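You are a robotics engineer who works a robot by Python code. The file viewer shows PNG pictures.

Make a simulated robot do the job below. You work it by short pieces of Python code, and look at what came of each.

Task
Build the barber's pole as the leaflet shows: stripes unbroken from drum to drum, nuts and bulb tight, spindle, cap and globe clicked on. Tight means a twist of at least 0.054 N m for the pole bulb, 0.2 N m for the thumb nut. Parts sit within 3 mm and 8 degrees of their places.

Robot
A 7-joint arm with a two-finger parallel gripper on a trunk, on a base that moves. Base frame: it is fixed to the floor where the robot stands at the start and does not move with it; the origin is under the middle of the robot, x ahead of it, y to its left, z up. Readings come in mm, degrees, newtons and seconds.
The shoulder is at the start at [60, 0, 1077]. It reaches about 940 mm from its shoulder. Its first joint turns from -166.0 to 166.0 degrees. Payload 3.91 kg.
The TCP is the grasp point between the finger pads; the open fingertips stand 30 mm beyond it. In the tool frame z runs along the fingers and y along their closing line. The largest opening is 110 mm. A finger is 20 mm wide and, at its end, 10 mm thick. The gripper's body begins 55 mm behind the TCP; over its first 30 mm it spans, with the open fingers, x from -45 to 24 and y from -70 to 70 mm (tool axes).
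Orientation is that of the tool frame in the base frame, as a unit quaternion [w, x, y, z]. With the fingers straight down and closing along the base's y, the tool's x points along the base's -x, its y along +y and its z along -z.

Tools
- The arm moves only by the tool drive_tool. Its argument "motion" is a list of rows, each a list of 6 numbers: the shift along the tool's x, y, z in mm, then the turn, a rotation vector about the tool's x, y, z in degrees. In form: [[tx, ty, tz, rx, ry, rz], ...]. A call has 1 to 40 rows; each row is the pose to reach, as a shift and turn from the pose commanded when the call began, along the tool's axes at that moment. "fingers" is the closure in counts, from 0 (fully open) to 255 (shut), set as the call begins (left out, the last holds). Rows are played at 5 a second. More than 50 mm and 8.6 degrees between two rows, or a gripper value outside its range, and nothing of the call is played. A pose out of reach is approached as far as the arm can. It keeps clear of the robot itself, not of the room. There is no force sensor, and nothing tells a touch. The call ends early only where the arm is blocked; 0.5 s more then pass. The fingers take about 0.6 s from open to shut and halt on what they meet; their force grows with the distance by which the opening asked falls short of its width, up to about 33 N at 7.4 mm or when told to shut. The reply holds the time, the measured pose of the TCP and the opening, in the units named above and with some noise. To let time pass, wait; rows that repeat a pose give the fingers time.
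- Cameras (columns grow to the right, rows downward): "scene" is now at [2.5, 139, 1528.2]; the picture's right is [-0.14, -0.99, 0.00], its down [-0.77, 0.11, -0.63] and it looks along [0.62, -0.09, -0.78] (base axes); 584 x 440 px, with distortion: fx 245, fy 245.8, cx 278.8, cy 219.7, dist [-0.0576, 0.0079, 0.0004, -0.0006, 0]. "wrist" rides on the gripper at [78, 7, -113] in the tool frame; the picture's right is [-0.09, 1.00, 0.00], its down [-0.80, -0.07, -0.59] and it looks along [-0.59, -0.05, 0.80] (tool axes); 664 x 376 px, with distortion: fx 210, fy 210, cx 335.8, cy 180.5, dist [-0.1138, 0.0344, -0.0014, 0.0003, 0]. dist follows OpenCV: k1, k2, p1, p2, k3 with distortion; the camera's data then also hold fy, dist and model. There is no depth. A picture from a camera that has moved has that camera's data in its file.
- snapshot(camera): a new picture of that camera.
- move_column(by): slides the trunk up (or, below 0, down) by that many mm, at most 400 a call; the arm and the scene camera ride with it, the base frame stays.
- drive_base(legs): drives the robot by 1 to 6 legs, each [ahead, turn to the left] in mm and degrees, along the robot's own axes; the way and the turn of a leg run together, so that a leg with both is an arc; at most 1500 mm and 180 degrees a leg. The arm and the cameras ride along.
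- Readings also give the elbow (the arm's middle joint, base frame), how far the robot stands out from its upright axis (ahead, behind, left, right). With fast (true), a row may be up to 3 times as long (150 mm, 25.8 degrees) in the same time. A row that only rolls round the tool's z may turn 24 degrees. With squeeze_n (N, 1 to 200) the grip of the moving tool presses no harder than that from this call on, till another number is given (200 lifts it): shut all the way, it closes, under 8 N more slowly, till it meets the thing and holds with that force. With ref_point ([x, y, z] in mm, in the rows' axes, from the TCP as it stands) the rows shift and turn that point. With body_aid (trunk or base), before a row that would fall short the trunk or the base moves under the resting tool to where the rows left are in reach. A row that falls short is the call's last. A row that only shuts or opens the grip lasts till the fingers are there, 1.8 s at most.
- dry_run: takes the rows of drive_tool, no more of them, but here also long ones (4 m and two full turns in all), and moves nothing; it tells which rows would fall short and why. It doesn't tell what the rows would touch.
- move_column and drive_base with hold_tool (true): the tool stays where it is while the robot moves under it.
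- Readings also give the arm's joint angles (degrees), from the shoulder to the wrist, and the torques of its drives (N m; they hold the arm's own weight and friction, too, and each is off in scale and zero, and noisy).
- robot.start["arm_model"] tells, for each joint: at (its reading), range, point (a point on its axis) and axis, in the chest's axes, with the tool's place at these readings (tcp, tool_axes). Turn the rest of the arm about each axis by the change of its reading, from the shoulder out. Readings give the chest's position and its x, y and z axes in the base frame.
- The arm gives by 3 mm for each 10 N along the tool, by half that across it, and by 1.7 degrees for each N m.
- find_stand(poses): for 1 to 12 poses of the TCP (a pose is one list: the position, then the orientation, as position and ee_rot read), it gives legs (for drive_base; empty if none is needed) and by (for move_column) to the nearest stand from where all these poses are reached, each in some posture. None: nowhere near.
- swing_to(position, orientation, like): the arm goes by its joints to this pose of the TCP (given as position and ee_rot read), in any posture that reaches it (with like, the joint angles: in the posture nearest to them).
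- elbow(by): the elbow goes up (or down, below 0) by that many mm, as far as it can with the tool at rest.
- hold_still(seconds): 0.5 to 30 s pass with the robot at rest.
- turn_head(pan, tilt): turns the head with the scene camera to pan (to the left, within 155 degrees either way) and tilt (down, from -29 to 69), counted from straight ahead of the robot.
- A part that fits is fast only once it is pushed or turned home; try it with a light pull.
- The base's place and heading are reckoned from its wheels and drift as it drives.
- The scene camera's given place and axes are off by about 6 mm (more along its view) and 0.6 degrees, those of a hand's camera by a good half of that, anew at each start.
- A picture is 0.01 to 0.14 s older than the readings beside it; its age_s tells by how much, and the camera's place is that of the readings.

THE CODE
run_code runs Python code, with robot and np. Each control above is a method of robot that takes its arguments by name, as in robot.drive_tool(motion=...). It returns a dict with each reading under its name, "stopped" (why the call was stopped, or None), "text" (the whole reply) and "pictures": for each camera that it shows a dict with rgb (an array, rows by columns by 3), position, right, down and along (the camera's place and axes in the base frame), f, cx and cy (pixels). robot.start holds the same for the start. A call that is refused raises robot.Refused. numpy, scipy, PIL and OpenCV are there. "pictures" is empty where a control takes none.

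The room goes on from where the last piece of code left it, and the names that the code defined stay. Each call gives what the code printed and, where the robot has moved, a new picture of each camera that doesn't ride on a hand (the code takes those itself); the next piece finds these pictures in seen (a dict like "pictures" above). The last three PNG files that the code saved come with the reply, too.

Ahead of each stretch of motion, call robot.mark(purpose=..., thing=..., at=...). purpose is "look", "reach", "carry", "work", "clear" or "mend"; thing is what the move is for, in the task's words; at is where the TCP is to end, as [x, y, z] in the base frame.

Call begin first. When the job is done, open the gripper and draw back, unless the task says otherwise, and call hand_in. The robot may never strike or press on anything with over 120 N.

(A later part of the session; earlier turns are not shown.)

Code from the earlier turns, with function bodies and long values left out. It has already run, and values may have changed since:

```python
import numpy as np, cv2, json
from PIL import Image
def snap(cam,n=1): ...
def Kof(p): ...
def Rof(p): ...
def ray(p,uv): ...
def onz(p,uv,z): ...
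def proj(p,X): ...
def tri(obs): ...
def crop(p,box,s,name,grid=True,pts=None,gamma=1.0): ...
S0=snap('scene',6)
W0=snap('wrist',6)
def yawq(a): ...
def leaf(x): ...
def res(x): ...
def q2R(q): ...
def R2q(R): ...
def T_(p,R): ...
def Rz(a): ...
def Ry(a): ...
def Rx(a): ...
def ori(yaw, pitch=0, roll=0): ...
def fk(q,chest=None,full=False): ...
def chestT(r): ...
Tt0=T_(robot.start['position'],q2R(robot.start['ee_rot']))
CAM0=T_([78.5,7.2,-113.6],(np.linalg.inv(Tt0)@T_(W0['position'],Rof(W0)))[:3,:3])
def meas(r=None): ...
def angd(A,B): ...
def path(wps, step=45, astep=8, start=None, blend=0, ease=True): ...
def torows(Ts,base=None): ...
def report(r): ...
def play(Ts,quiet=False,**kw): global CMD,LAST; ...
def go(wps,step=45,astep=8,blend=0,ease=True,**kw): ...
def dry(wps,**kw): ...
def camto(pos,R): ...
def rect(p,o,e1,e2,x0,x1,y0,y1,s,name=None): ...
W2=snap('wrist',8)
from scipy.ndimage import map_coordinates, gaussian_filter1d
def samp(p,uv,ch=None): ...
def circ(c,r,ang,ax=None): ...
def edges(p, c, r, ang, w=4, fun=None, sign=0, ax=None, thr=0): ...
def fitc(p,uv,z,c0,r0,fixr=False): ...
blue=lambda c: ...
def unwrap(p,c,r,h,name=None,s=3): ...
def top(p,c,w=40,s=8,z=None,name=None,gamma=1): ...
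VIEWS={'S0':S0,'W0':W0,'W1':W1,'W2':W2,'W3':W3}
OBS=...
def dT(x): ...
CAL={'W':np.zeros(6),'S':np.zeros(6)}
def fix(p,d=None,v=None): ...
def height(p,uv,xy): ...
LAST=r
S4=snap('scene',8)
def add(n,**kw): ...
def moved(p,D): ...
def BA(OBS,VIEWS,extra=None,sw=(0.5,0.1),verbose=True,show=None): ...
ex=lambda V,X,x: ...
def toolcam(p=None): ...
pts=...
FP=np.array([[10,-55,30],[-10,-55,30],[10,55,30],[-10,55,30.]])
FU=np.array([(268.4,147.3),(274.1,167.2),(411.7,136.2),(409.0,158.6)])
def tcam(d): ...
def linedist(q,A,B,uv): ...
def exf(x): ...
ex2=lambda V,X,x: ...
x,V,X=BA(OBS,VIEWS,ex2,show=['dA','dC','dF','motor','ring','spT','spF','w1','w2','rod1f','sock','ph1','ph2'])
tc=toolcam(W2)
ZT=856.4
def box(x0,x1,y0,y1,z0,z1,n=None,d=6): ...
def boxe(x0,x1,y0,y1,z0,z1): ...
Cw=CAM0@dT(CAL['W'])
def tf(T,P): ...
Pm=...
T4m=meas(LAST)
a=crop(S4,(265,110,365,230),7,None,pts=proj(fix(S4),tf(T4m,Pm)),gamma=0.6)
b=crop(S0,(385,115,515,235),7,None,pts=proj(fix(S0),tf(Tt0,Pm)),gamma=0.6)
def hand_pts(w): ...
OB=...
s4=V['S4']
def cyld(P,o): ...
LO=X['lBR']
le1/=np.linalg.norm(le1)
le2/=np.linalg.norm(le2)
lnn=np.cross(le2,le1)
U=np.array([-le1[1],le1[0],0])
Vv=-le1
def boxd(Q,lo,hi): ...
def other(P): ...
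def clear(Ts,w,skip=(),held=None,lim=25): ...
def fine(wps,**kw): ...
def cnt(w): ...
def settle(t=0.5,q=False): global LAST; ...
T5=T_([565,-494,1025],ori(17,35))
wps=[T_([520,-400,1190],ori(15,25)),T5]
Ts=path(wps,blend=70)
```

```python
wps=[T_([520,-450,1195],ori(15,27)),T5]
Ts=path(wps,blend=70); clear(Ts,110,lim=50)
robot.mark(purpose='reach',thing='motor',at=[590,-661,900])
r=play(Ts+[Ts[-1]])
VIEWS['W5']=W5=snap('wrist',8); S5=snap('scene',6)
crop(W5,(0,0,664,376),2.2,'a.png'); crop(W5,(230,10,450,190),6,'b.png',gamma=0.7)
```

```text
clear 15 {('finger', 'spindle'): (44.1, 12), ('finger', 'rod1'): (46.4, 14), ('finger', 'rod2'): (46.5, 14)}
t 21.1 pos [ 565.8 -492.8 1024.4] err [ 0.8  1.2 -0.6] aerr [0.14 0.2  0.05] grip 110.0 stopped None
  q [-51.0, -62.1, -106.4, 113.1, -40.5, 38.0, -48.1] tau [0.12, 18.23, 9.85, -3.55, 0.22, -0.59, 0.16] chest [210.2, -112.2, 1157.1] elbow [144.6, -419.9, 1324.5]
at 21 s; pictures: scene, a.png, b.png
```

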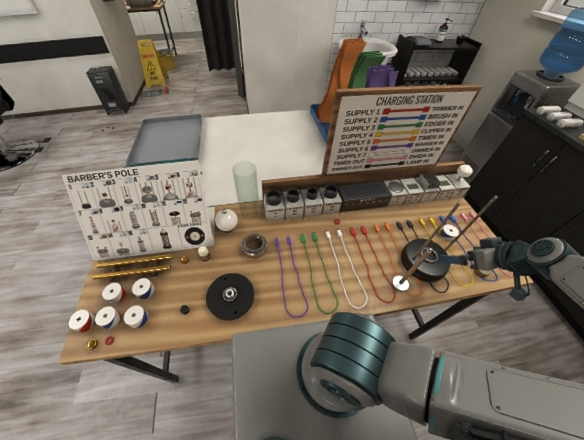

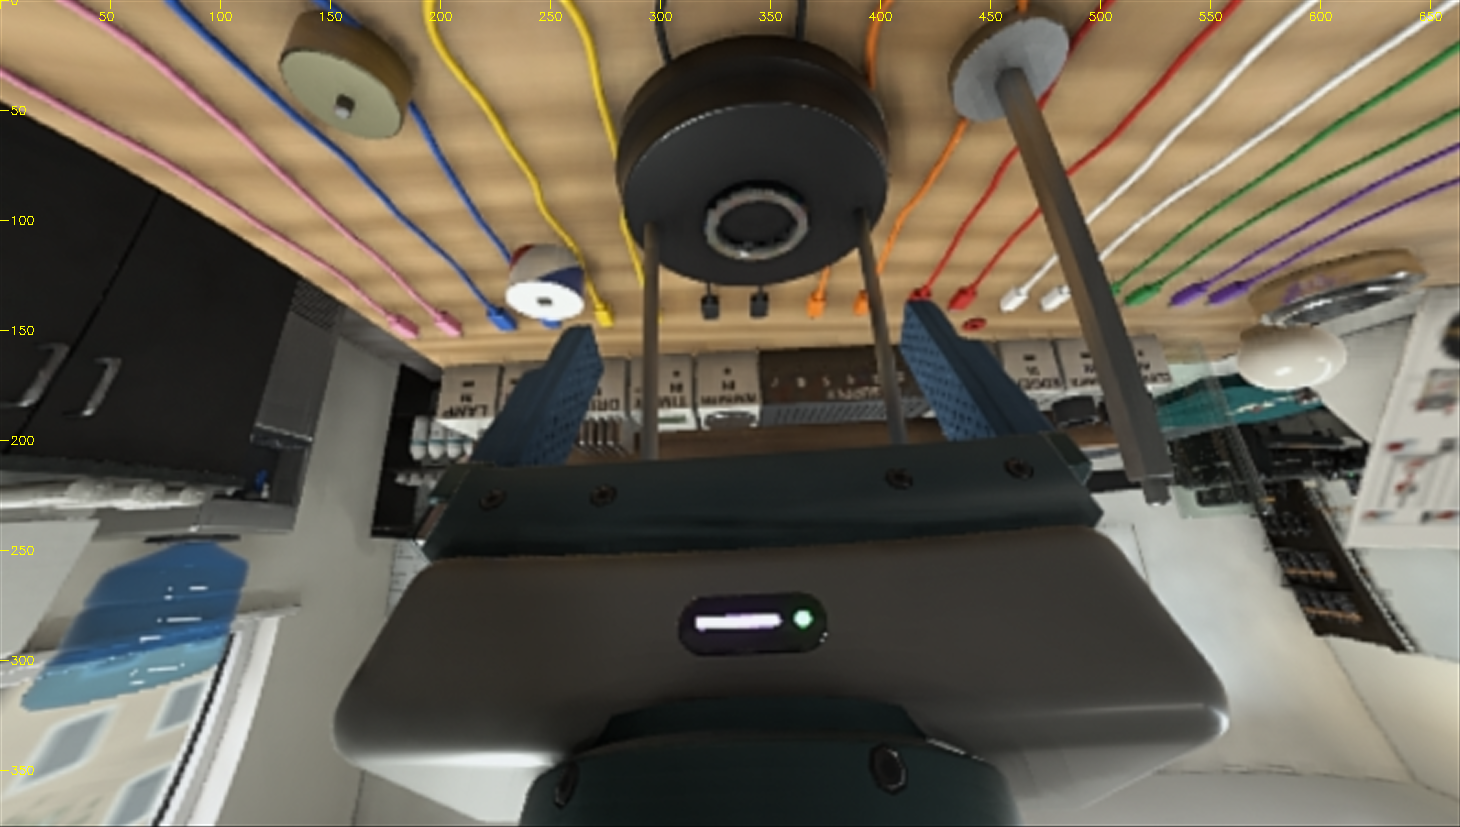

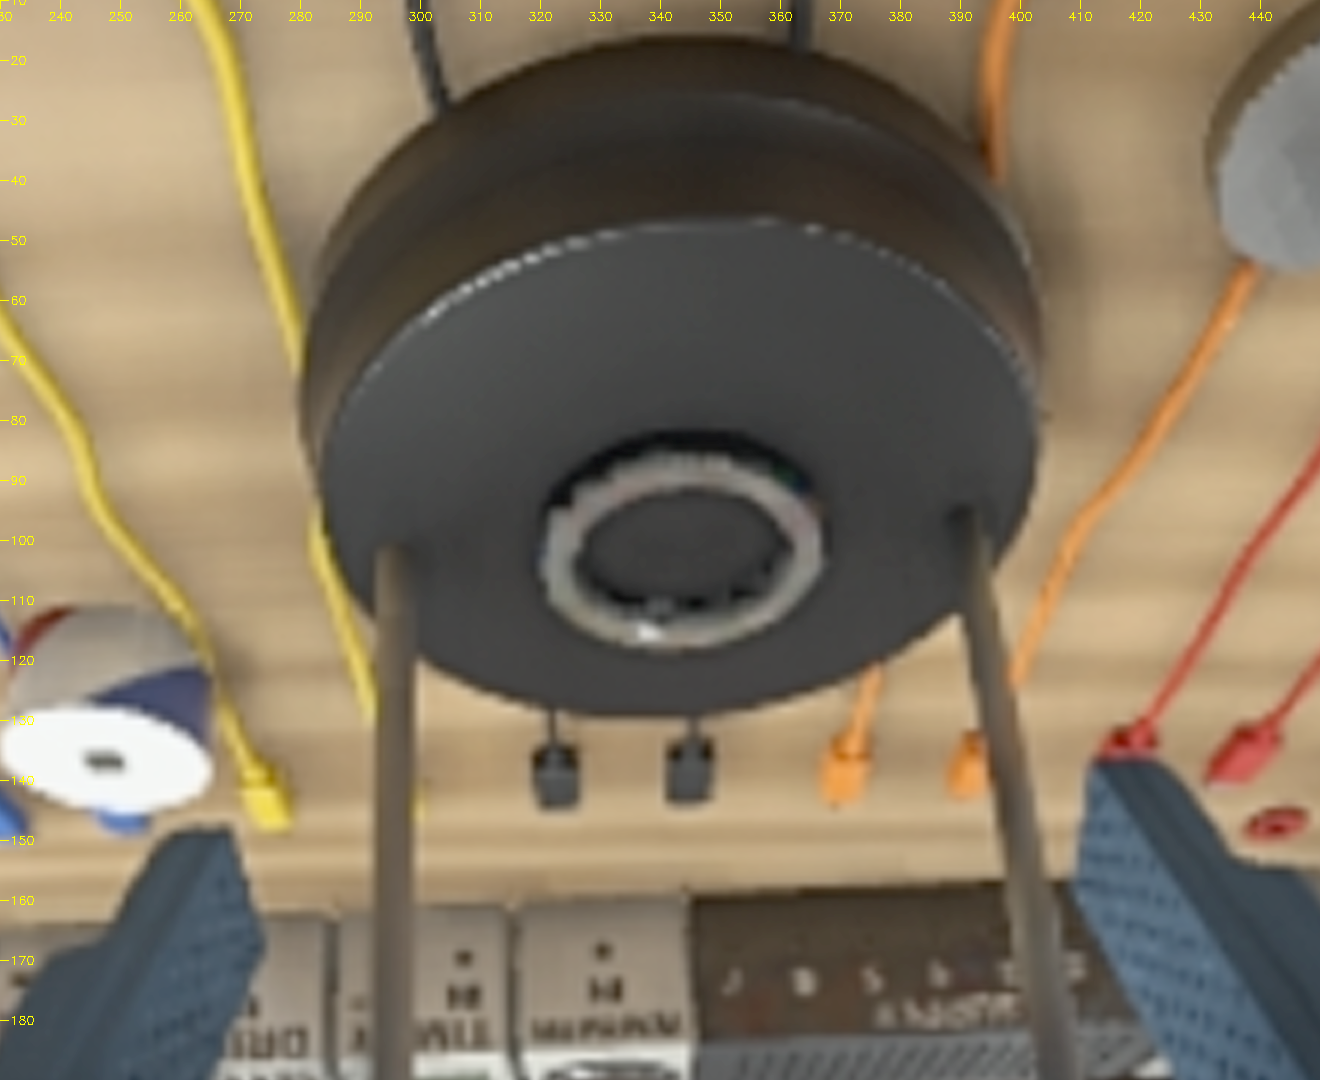

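```python
a=crop(W5,(115,0,200,75),10,None,gamma=0.8); b=crop(W5,(420,0,495,75),10,None,gamma=0.8)
Image.fromarray(np.hstack([a,b])).save('a.png')
a=crop(W5,(485,165,555,240),10,None,gamma=0.7); b=crop(S5,(440,180,515,255),10,None,gamma=0.7)
Image.fromarray(np.hstack([a,b])).save('b.png')
```

```text
at 21 s; pictures: a.png, b.png
```

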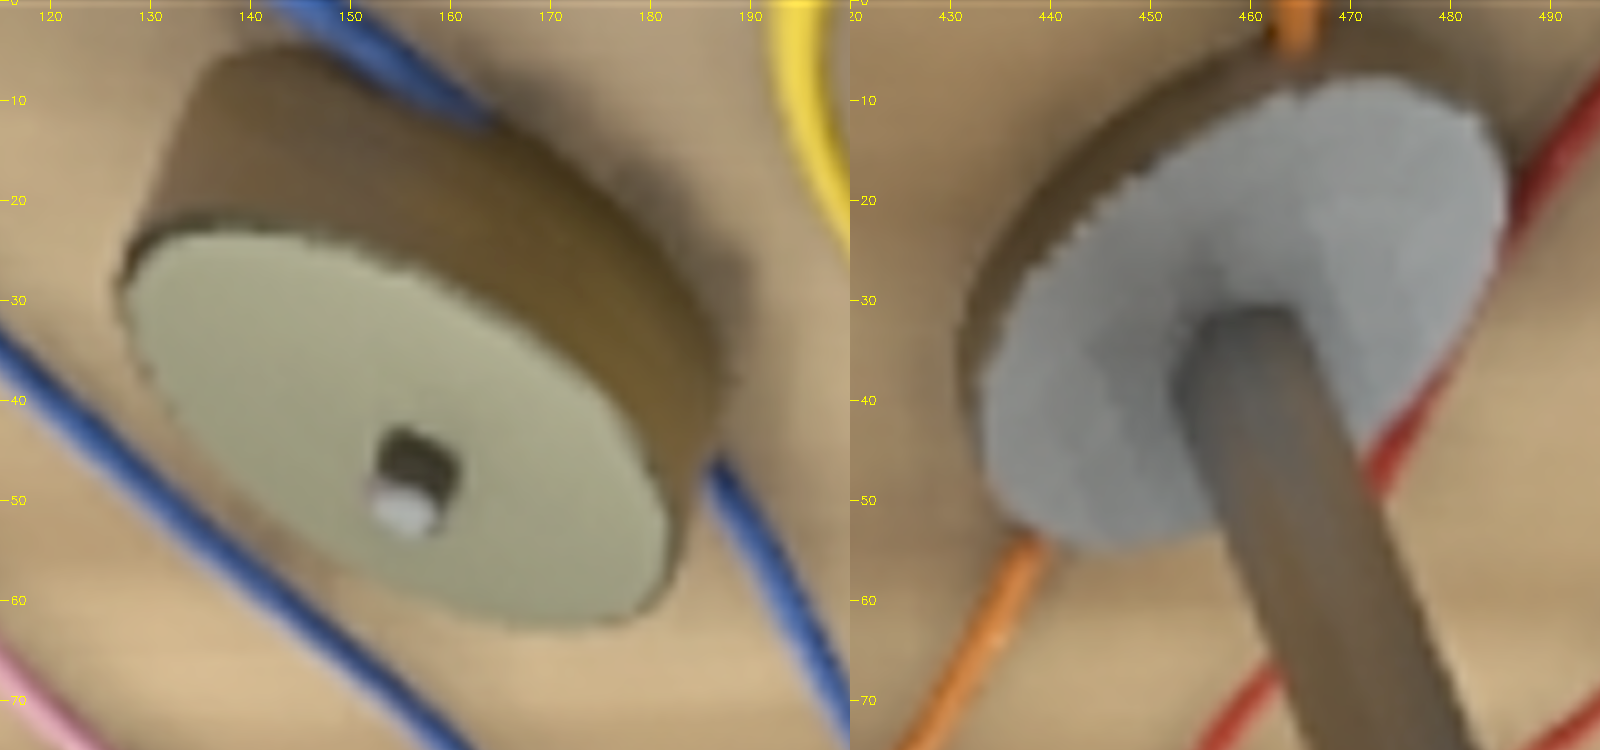

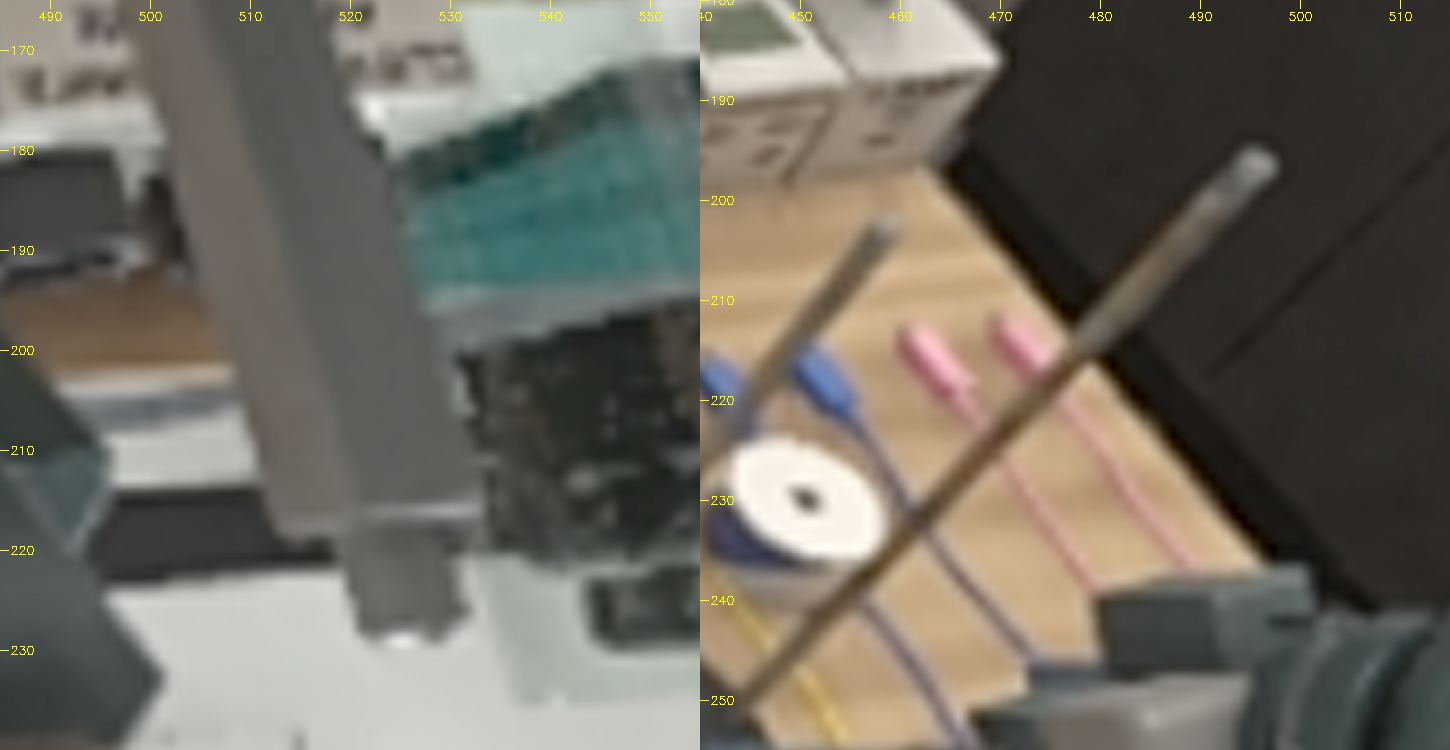

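```python
def cfit(p,c,r,w=3,ang=np.arange(0,360,4),fun=None,sign=0,it=2,fixr=False,thr=0):
    c=np.array(c,float)
    for i in range(it):
        uv=edges(p,c,r,ang,w if i==0 else min(w,2),fun,sign,thr=thr); xx,e=fitc(p,uv,c[2],c,r,fixr); c[:2]=xx[:2]; r=xx[2]
    return c,r,e,uv
def topo(p,c,w,s,uv=None,circles=(),gamma=0.7):
    im=top(p,c,w,s,gamma=gamma); c=np.array(c)
    if uv is not None:
        for P in onz(p,uv,c[2]): cv2.circle(im,(int(round((P[0]-c[0]+w)*s)),int(round((w-(P[1]-c[1]))*s))),1,(255,0,0),-1)
    for r in circles:
        for a in np.radians(np.arange(0,360,6)): cv2.circle(im,(int(round((r*np.cos(a)+w)*s)),int(round((w-r*np.sin(a))*s))),1,(0,255,0),-1)
    return im
lum=lambda c:c.mean(-1)
w5=fix(W5); w4=V['W4']; ims=[]
for p,vn in((w5,'W5'),(w4,'W4')):
    c=onz(p,(343.8,101.3) if vn=='W5' else (113.8,84.6),901)
    c1,r1,e,uv=cfit(p,c,27,3,fun=lum,sign=-1); c2,r2,e2,uv2=cfit(p,c,21,3,fun=lum,sign=1); print(vn,'ring',c1,r1,e,c2,r2,e2); ims.append(topo(p,c1,35,6,np.vstack([uv,uv2])))
    add('ring',**{vn:tuple(proj(p,(c1+c2)/2))})
    c=onz(p,(459.5,33.5) if vn=='W5' else (158,34.6),864)
    c1,r1,e,uv=cfit(p,c,25,4,fun=blue,sign=-1); print(vn,'disc',c1,r1,e); ims.append(topo(p,c1,35,6,uv)); add('spF',**{vn:tuple(proj(p,c1))})
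c=onz(w5,(156.5,45),882); c1,r1,e,uv=cfit(w5,c,21,4,fun=lambda c:c[...,1]-c[...,0],sign=-1); print('motor',c1,r1,e); ims.append(topo(w5,c1,35,6,uv)); add('motorT',W5=tuple(proj(w5,c1)),S4=(484.3,269.1),S0=(454.1,185))
c=onz(w5,(247.3,136.8),888.4); c1,r1,e,uv=cfit(w5,c,27.5,4,fun=blue,sign=-1); print('dF',c1,r1,e); ims.append(topo(w5,c1,35,6,uv)); add('dF',W5=(247.3,136.8))
Image.fromarray(np.vstack([np.hstack(ims[:3]),np.hstack(ims[3:])])).save('a.png')
add('spT',W5=(525.6,229.3)); add('w2',W5=(442.8,147.3)); add('rod1f',W5=(390.6,95.8)); add('rod2f',W5=(295.9,102.6),S4=(441.5,253.3),W4=(91,88.3))
VIEWS['S5']=S5; add('rod1T',S5=(458.6,202.9),S0=(428.8,116.3)); add('rod2T',S5=(495.8,196.3),S0=(455.7,109.7)); add('dF',S5=(450.6,229.9))
x,V,X=BA(OBS,VIEWS,ex2,show=['dA','dC','dF','motorT','ring','spT','spF','w1','w2','rod1f','rod2f','rod1T','rod2T'])
Image.fromarray(np.vstack([unwrap(V['W5'],X['dF'],27.5,32),unwrap(V['W4'],X['dF'],27.5,32)])).save('b.png')
```

```text
W5 ring [ 639.96 -462.2   901.  ] 28.690072781924627 0.33152283812212247 [ 639.28 -462.33  901.  ] 21.229814660942527 0.3085091155534716
W5 disc [ 549.77 -355.83  864.  ] 25.97182257511544 0.2829550871051971
W4 ring [ 636.76 -466.52  901.  ] 28.131922037725516 0.25022876300849006 [ 636.64 -466.1   901.  ] 22.24434414874532 0.48679043791024057
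W4 disc [ 547.73 -360.25  864.  ] 25.911128984148046 0.19886717119516462
motor [ 603.07 -655.17  882.  ] 20.495006312384756 0.1999304674122353
dF [ 758.88 -593.22  888.4 ] 27.985195805788162 0.14485136696920087
W [-3.82 -0.02 -1.74 -0.    0.14 -0.08] [0.3  0.47 0.61 0.13 0.07 0.07]
S [ 7.86  4.58  9.85  0.12  0.27 -0.13] [1.66 2.01 1.11 0.16 0.11 0.09]
drift [ 1.15 -5.77  0.35]
S0 [-0.04 -0.08 -0.27  0.03  0.01 -0.02]
W0 [ 0.13  0.32  0.09 -0.04  0.03  0.08]
W1 [-0.09 -0.17 -0.17  0.04  0.02 -0.03]
W2 [-0.24  0.14  0.31  0.   -0.03  0.04]
W3 [ 0.18 -0.25 -0.27  0.04 -0.    0.02]
S4 [ 0.09  0.07  0.36  0.01  0.   -0.  ]
W4 [ 0.07  0.51 -0.63 -0.03  0.04  0.03]
W5 [ 0.03 -0.62  0.15 -0.01 -0.03 -0.14]
S5 [ 0.01  0.05 -0.   -0.03 -0.    0.02]
dA [358.85 602.76 889.22] [1.53 1.42 0.88] {'S0': (-0.0, -0.1), 'W3': (0.0, 0.0), 'S4': (0.0, 0.1)}
dC [385.26 444.82 889.22] [1.34 1.18 0.86] {'S0': (0.0, -0.0), 'W3': (0.1, -0.1), 'S4': (0.2, -0.0)}
w1 [317.3  503.08 860.02] [1.48 1.29 1.75] {'S0': (0.0, -0.1), 'W3': (0.0, -0.0), 'S4': (0.0, -0.0)}
dF [ 756.59 -594.05  889.24] [1.66 1.09 0.87] {'S0': (0.3, 0.2), 'S4': (-0.1, 0.1), 'W4': (0.1, 0.2), 'W5': (-0.0, -0.0), 'S5': (-0.0, 0.1)}
rod1f [ 619.75 -408.47  897.9 ] [1.1  0.78 0.96] {'S4': (-0.4, 0.6), 'W4': (0.1, -0.5), 'W5': (-0.2, 0.4)}
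spT [ 547.65 -360.03 1067.74] [0.75 0.83 0.77] {'S0': (0.2, -0.8), 'S4': (-0.2, -0.1), 'W4': (-0.2, 0.5), 'W5': (0.2, -0.5)}
spF [ 547.35 -359.94  867.12] [0.97 0.79 0.97] {'S0': (-0.3, 0.4), 'S4': (-0.3, 0.0), 'W4': (-0.4, 0.1), 'W5': (-0.0, 0.0)}
w2 [ 794.12 -176.41  858.73] [1.36 0.98 1.23] {'S0': (0.3, 0.3), 'W3': (0.0, 0.2), 'S4': (-0.0, 0.2), 'W4': (0.0, 0.1), 'W5': (0.0, -0.0)}
ring [ 635.23 -464.29  904.18] [1.16 0.76 0.92] {'S0': (-0.2, -0.2), 'S4': (-0.1, -0.0), 'W4': (-0.0, -0.2), 'W5': (-0.1, 0.0)}
motorT [ 600.13 -653.68  885.48] [2.8  2.27 2.97] {'W5': (-0.0, -0.0), 'S4': (-0.2, -0.0), 'S0': (0.1, -0.1)}
rod2f [ 649.96 -520.25  898.78] [1.32 0.81 0.99] {'W5': (0.0, 0.0), 'S4': (1.2, -0.9), 'W4': (0.3, -0.5)}
rod1T [ 619.52 -408.08 1168.64] [5.08 4.54 3.73] {'S5': (0.1, 0.0), 'S0': (-0.1, -0.0)}
rod2T [ 649.51 -518.96 1170.51] [5.86 6.05 4.07] {'S5': (-0.1, -0.0), 'S0': (0.1, 0.0)}
at 21 s; pictures: a.png, b.png
```

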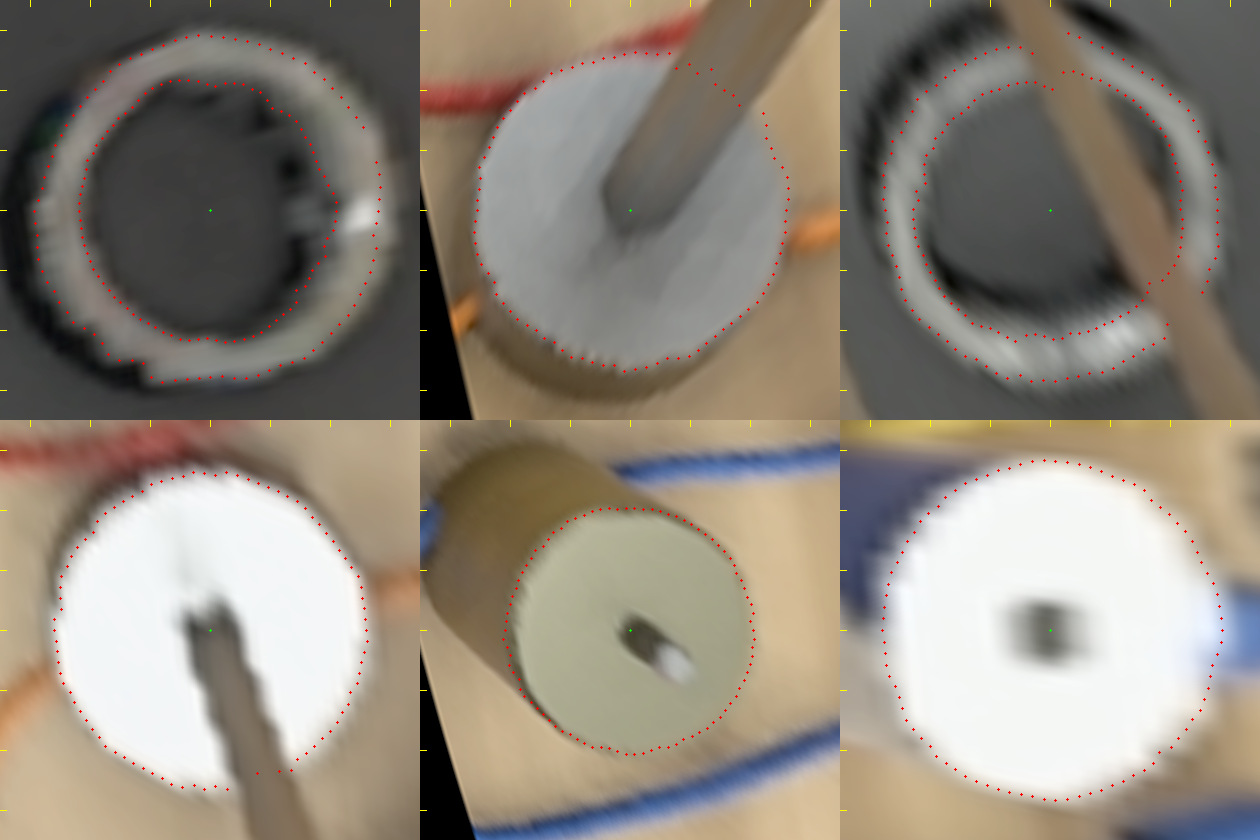

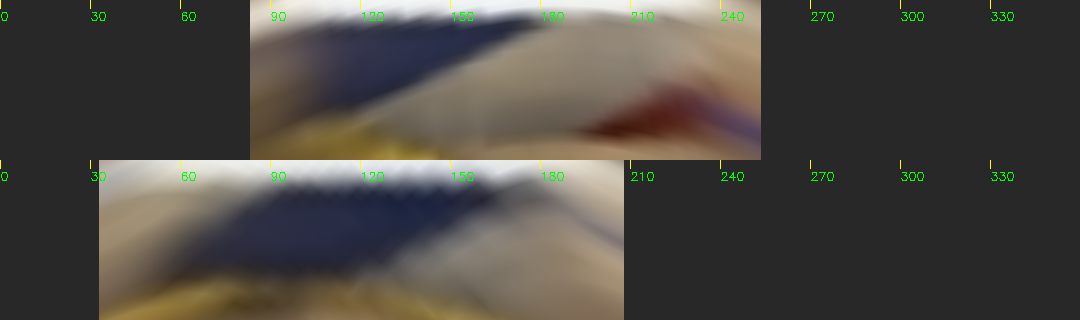

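```python
CAL['W']=x[:6].copy(); CAL['S']=x[6:12].copy(); ZT=857.5
OB.update({'rod1':(619.7,-408.3,3.5,898,1170),'rod2':(650,-520.2,3.5,898,1170),'base':(635,-464.3,80,ZT,899),'motor':(600.1,-653.7,20.5,ZT,885.5),'spindle':(547.5,-360,7,ZT,1068)})
YAW=15.1
def fw(yaw): return np.array([np.cos(np.radians(yaw)),np.sin(np.radians(yaw)),0])
def grip(xy,z,yaw,pitch,f): return T_(np.r_[np.array(xy[:2])-f*fw(yaw)[:2],z],ori(yaw,pitch))
def back(T,d): return T@T_([0,0,-d],np.eye(3))
def up(T,d,dx=0,dy=0):
    T=T.copy(); T[:3,3]+=[dx,dy,d]; return T
G=grip((600.1,-653.7),895,YAW,52,16); Pre=back(G,55)
wps=[T_([545,-610,985],ori(YAW,47)),Pre]
Ts=path(wps,blend=50); clear(Ts,110,lim=40); clear(G,60,lim=30); dry(wps+[G],blend=50)
r=play(Ts+[Ts[-1]],fingers=cnt(60))
VIEWS['W6']=W6=snap('wrist',8)
crop(W6,(0,0,664,376),2.2,'a.png'); crop(W6,(270,70,410,210),8,'b.png',gamma=0.8)
```

```text
clear 6 {}
clear 1 {('finger', 'motor'): (9.5, 0), ('finger', 'table'): (11.2, 0)}
every row is in reach
t 22.8 pos [ 543.6 -668.8  926.5] err [ 0.79  0.36 -2.36] aerr [ 0.23 -0.17  0.22] grip 60.6 stopped None
  q [-59.0, -81.6, -120.2, 73.6, -10.7, 49.5, -93.5] tau [0.06, 25.25, 10.02, -2.94, 0.58, -0.1, 0.16] chest [210.3, -113.9, 1158.8] elbow [173.4, -471.4, 1196.1]
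at 23 s; pictures: scene, a.png, b.png
```

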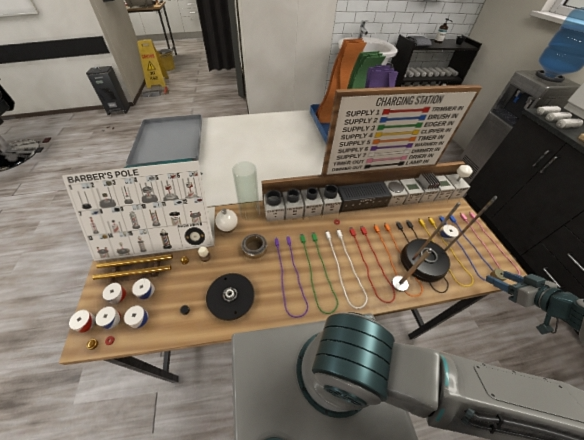

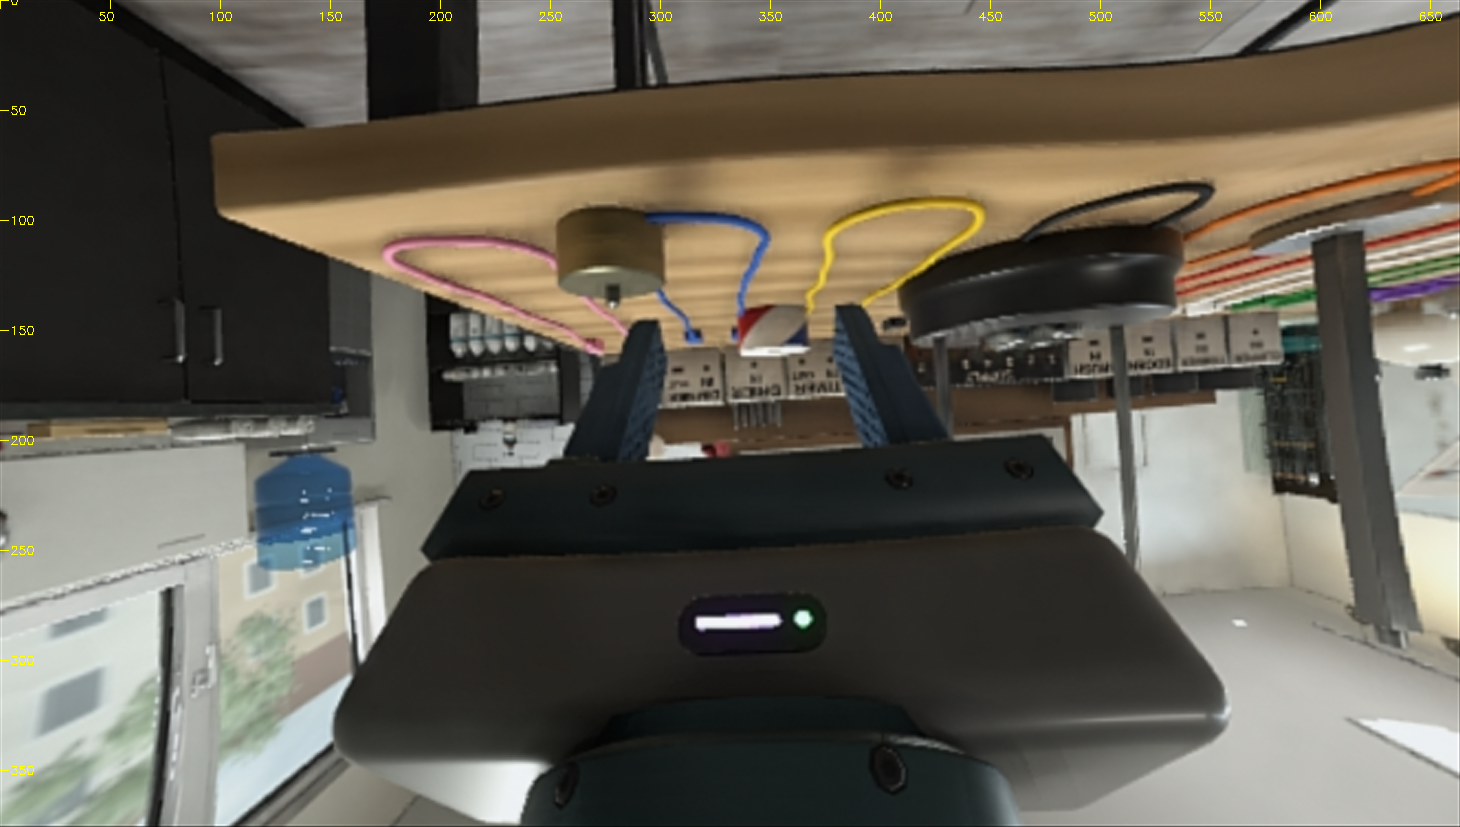

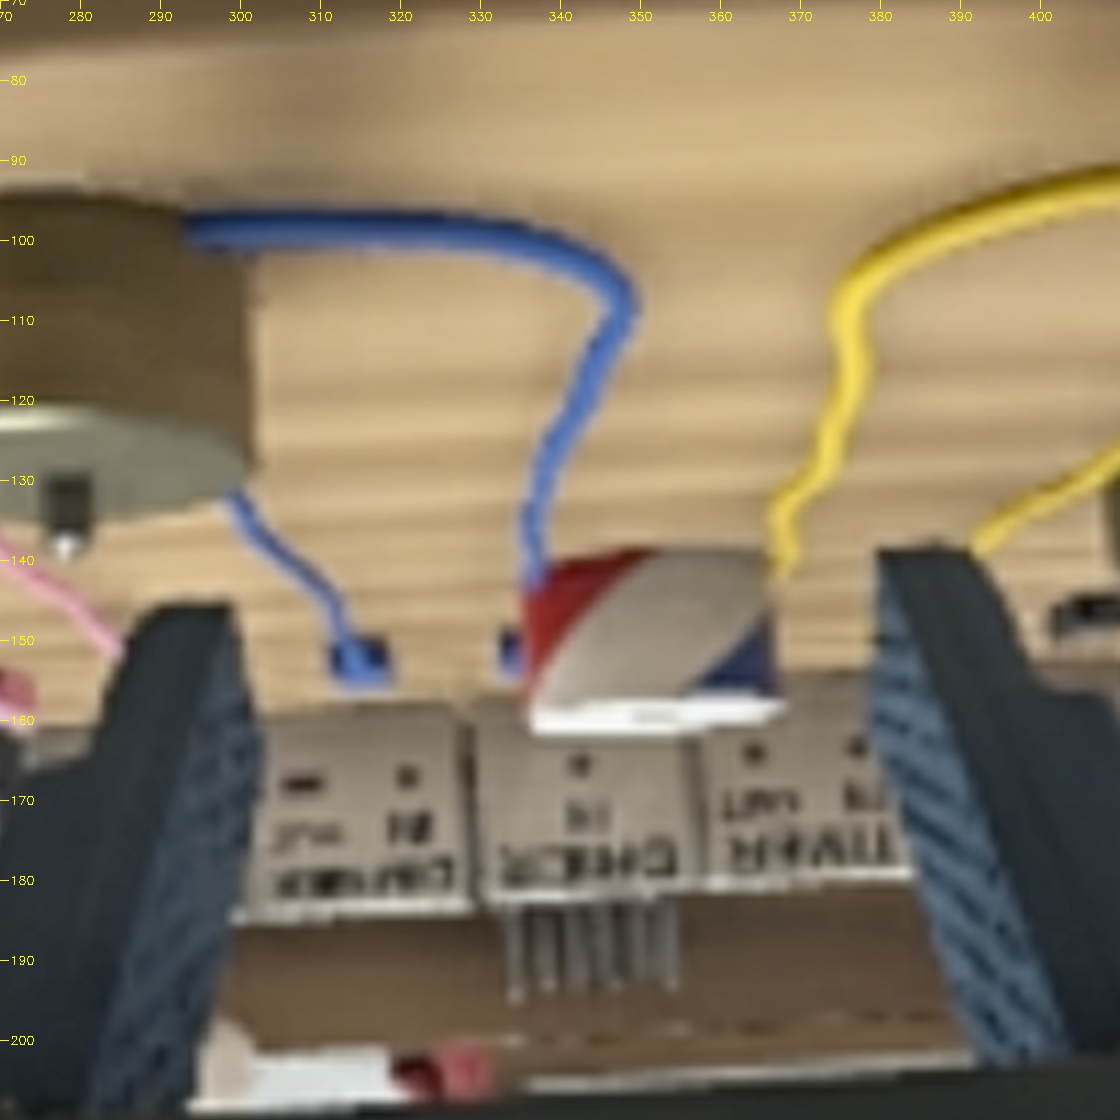

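```python
S6=snap('scene',6); VIEWS['S6']=S6
a=crop(S5,(440,230,560,330),6,None,gamma=0.8); b=crop(S6,(440,230,560,330),6,None,gamma=0.8)
Image.fromarray(np.hstack([a,b])).save('a.png')
w6=fix(W6); print(proj(w6,[[600.1,-653.7,885.5],X['dF'],X['spT'],X['rod1f'],X['rod2f']]))
for z in (884,885.5,887): print(onz(w6,(278,128.3),z))
crop(W6,(235,80,320,150),14,'b.png',gamma=0.8)
print(LAST['text'])
```

```text
[[338.73 135.34]
 [351.94 159.22]
 [634.62 292.13]
 [508.29 147.29]
 [427.42 153.38]]
[ 578.1  -708.85  884.  ]
[ 572.9  -708.63  885.5 ]
[ 567.7  -708.42  887.  ]
t: 22.8
position: [543.6, -668.8, 926.5]
ee_rot: [0.436, -0.119, 0.89, 0.06]
grip_width: 60.6
joint angles: [-59.0, -81.6, -120.2, 73.6, -10.7, 49.5, -93.5]
joint torques: [0.06, 25.25, 10.02, -2.94, 0.58, -0.1, 0.16]
elbow: [173.4, -471.4, 1196.1]
joints allow a turn about the tool's z of: [280.0, -80.0]
trunk travel left (down, up): [-602.0, 8.0]
robot x, y, heading: [208.9, -114.1, 11.6]
stands out: [250.0, 254.0, 258.0, 673.0]
chest position: [210.3, -113.9, 1158.8]
chest axes: [[0.9796, 0.2009, 0.0001], [-0.2009, 0.9796, 0.0001], [-0.0001, -0.0001, 1.0]]
head pan, tilt: [-8.0, 51.0]
at 23 s; pictures: a.png, b.png
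```

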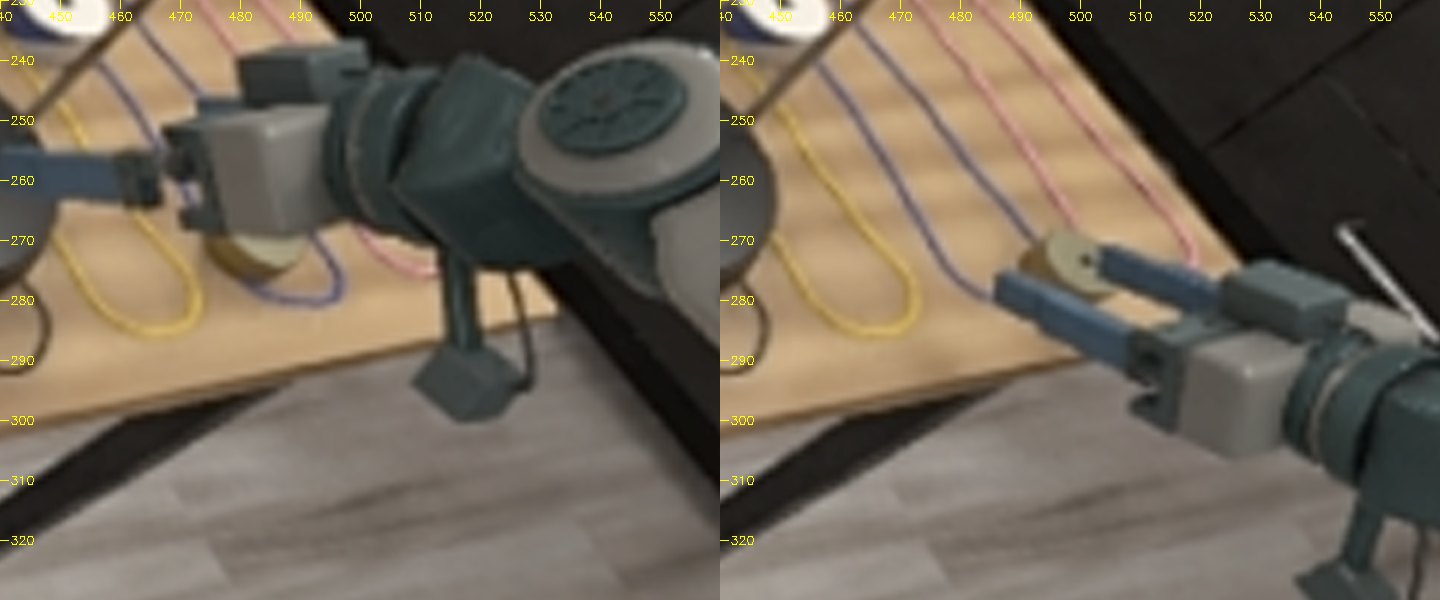

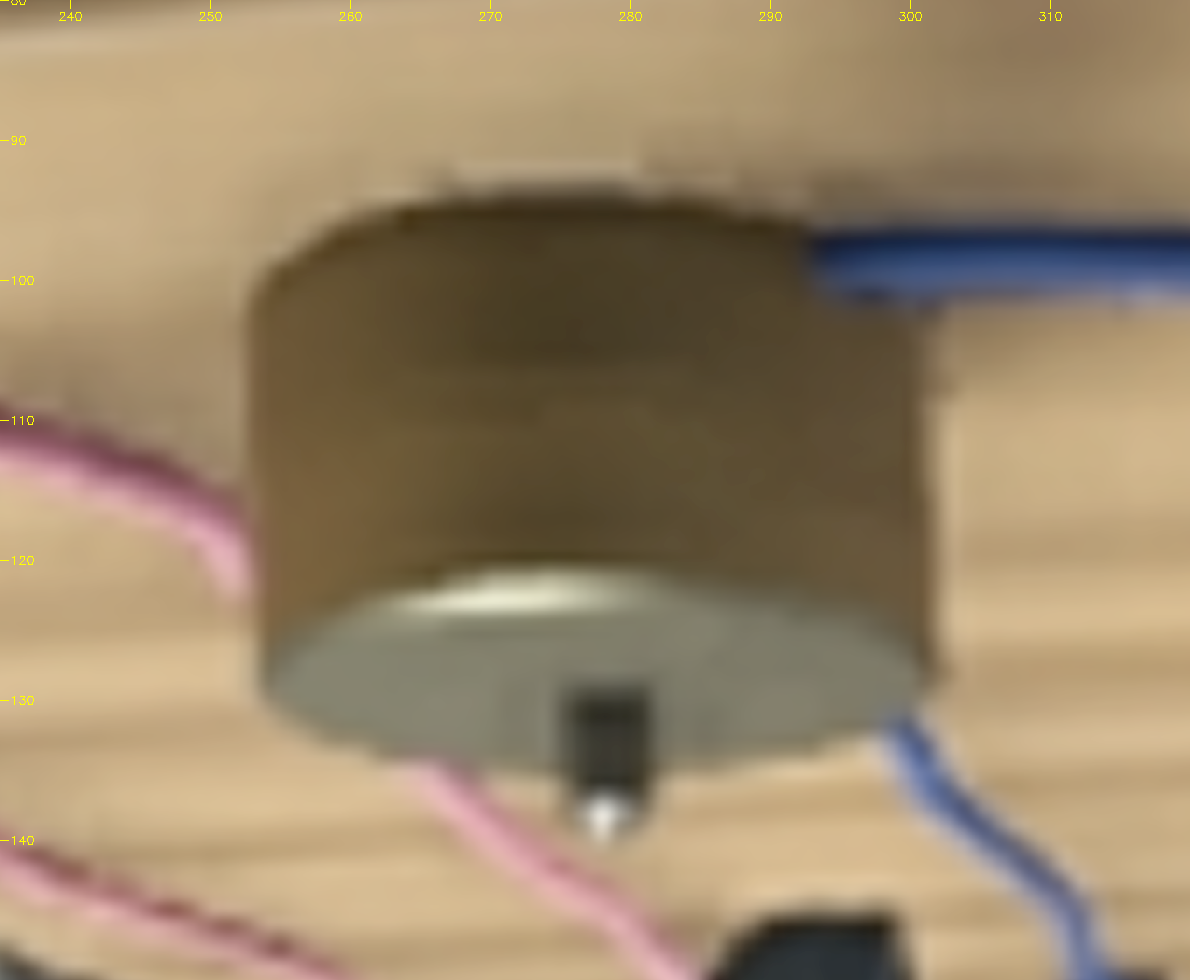

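```python
add('motorS2',W6=(278.2,138.3),S6=(501.2,273.2)); add('dF',W6=(351.9,159.4),S6=(450.6,229.9)); add('spT',W6=(634.5,292.5))
crop(W6,(540,80,664,310),5,'a.png',gamma=0.7)
crop(S6,(485,260,520,290),25,'b.png')
print(tri([(fix(W6),(278.2,138.3)),(fix(S6),(501.2,273.2))]))
def sil(p,c,r,zs,w=3,fun=None,thr=0):
    # silhouette edges of an upright cylinder: returns (left uv, right uv) lists
    c=np.array(c[:2],float); d=c-p['position'][:2]; D=np.linalg.norm(d); d/=D; n=np.array([-d[1],d[0]]); out=[]
    for sg in (1,-1):
        o=[]
        for z in zs:
            rr=np.linspace(max(r-w,0),r+w,81); P=np.c_[c+np.outer(rr*sg*D/np.sqrt(D*D-r*r),n),np.full(81,z)]; uv=proj(p,P); col=samp(p,uv); pl=np.linalg.norm(uv[-1]-uv[0])/80
            g=np.linalg.norm(gaussian_filter1d(col,0.6/pl,axis=0,order=1,mode='nearest'),axis=1) if fun is None else gaussian_filter1d(fun(col),0.6/pl,order=1,mode='nearest')
            i=np.argmax(g)
            if 2<i<78 and g[i]/pl>thr: o.append(uv[i])
        out.append(np.array(o))
    return out
def bearing(p,uv):
    d=np.atleast_2d(ray(p,uv)); return np.degrees(np.arctan2(d[:,1],d[:,0]))
def cylpos(p,c,r,zs,w=3,fun=None,pr=True):
    L,R=sil(p,c,r,zs,w,fun); bl,br=np.median(bearing(p,L)),np.median(bearing(p,R))
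    D=r/np.sin(np.radians(bl-br)/2); b=(bl+br)/2; P=p['position'][:2]+D*fw(b)[:2]
    d0=np.array(c[:2])-p['position'][:2]; D0=np.linalg.norm(d0)
    if pr: print('cyl by size',P,'| at given range',p['position'][:2]+D0*fw(b)[:2],'r there %.2f'%(D0*np.sin(np.radians(bl-br)/2)),'spread',np.std(bearing(p,L))*D/57.3,np.std(bearing(p,R))*D/57.3)
    return P,b
cylpos(w6,(576,-708.7),20,np.arange(863,883,1.5));
print(onz(w6,(275.5,93.8),857.5),onz(w6,(275.5,93.8),859))
```

```text
(array([ 586.93, -708.49,  888.85]), [array([ 1.1, -1.4]), array([ 0.5, -0.2])])
cyl by size [ 584.69 -708.8 ] | at given range [ 576.01 -708.46] r there 19.02 spread 0.33558541188569835 0.602291666238082
[ 572.87 -709.35  857.5 ] [ 569.6 -709.2  859. ]
at 23 s; pictures: a.png, b.png
```

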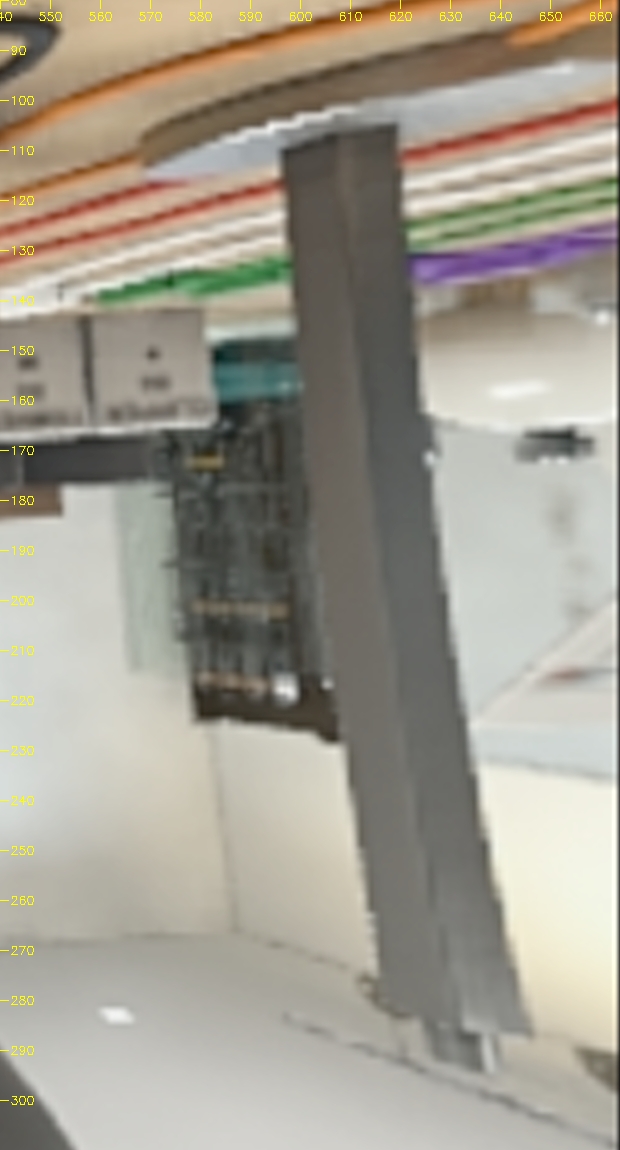

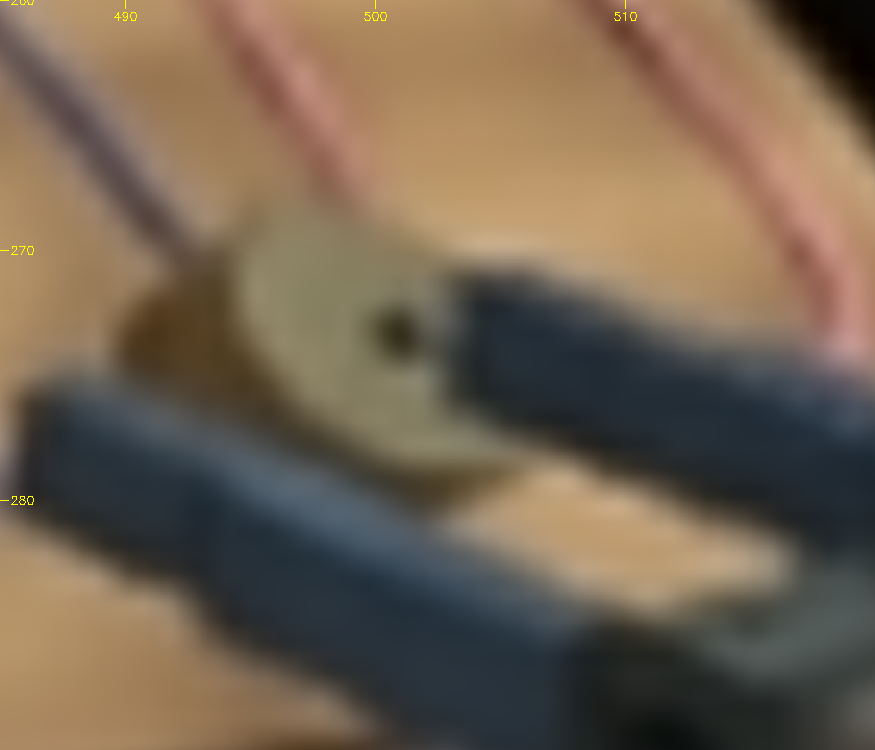

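```python
for i in range(2):
    settle(0.5); p=snap('wrist',4); print(p['position'],p['along'], cv2.phaseCorrelate(W6['rgb'][20:135,100:600,1].astype(np.float32),p['rgb'][20:135,100:600,1].astype(np.float32)))
    print(fk(LAST['joint angles'],chestT(LAST))[:3,3])
print(W6['position'],W6['along'])
W6b=p
crop(W6b,(235,80,320,150),14,'b.png',gamma=0.8)
```

```text
t 23.3 pos [ 543.7 -668.9  926.7] err [ 0.89  0.26 -2.16] aerr [ 0.05 -0.04  0.01] grip 60.6 stopped None
  q [-59.0, -81.6, -120.1, 73.7, -10.8, 49.4, -93.4] tau [-0.35, 24.87, 9.84, -3.02, 0.65, -0.04, 0.13] chest [210.4, -114.1, 1158.8] elbow [173.4, -471.4, 1196.1]
[ 408.7 -697.7  933.6] [ 0.98  0.21 -0.03] ((0.24011703469687973, -0.23793437332628997), 1.0149934354146322)
[ 543.89 -669.13  928.03]
t 23.8 pos [ 543.7 -668.8  926.7] err [ 0.89  0.36 -2.16] aerr [ 0.05 -0.04  0.01] grip 60.6 stopped None
  q [-59.0, -81.6, -120.1, 73.7, -10.8, 49.4, -93.4] tau [-0.43, 24.62, 9.95, -3.15, 0.68, -0.02, 0.1] chest [210.3, -114.0, 1158.8] elbow [173.4, -471.4, 1196.1]
[ 408.7 -697.6  933.7] [ 0.98  0.21 -0.03] ((0.16872160521756996, -0.28748165759495947), 1.0213762260437012)
[ 543.73 -669.05  928.03]
[ 408.6 -697.7  933.4] [ 0.98  0.21 -0.02]
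at 24 s; pictures: scene, b.png
```

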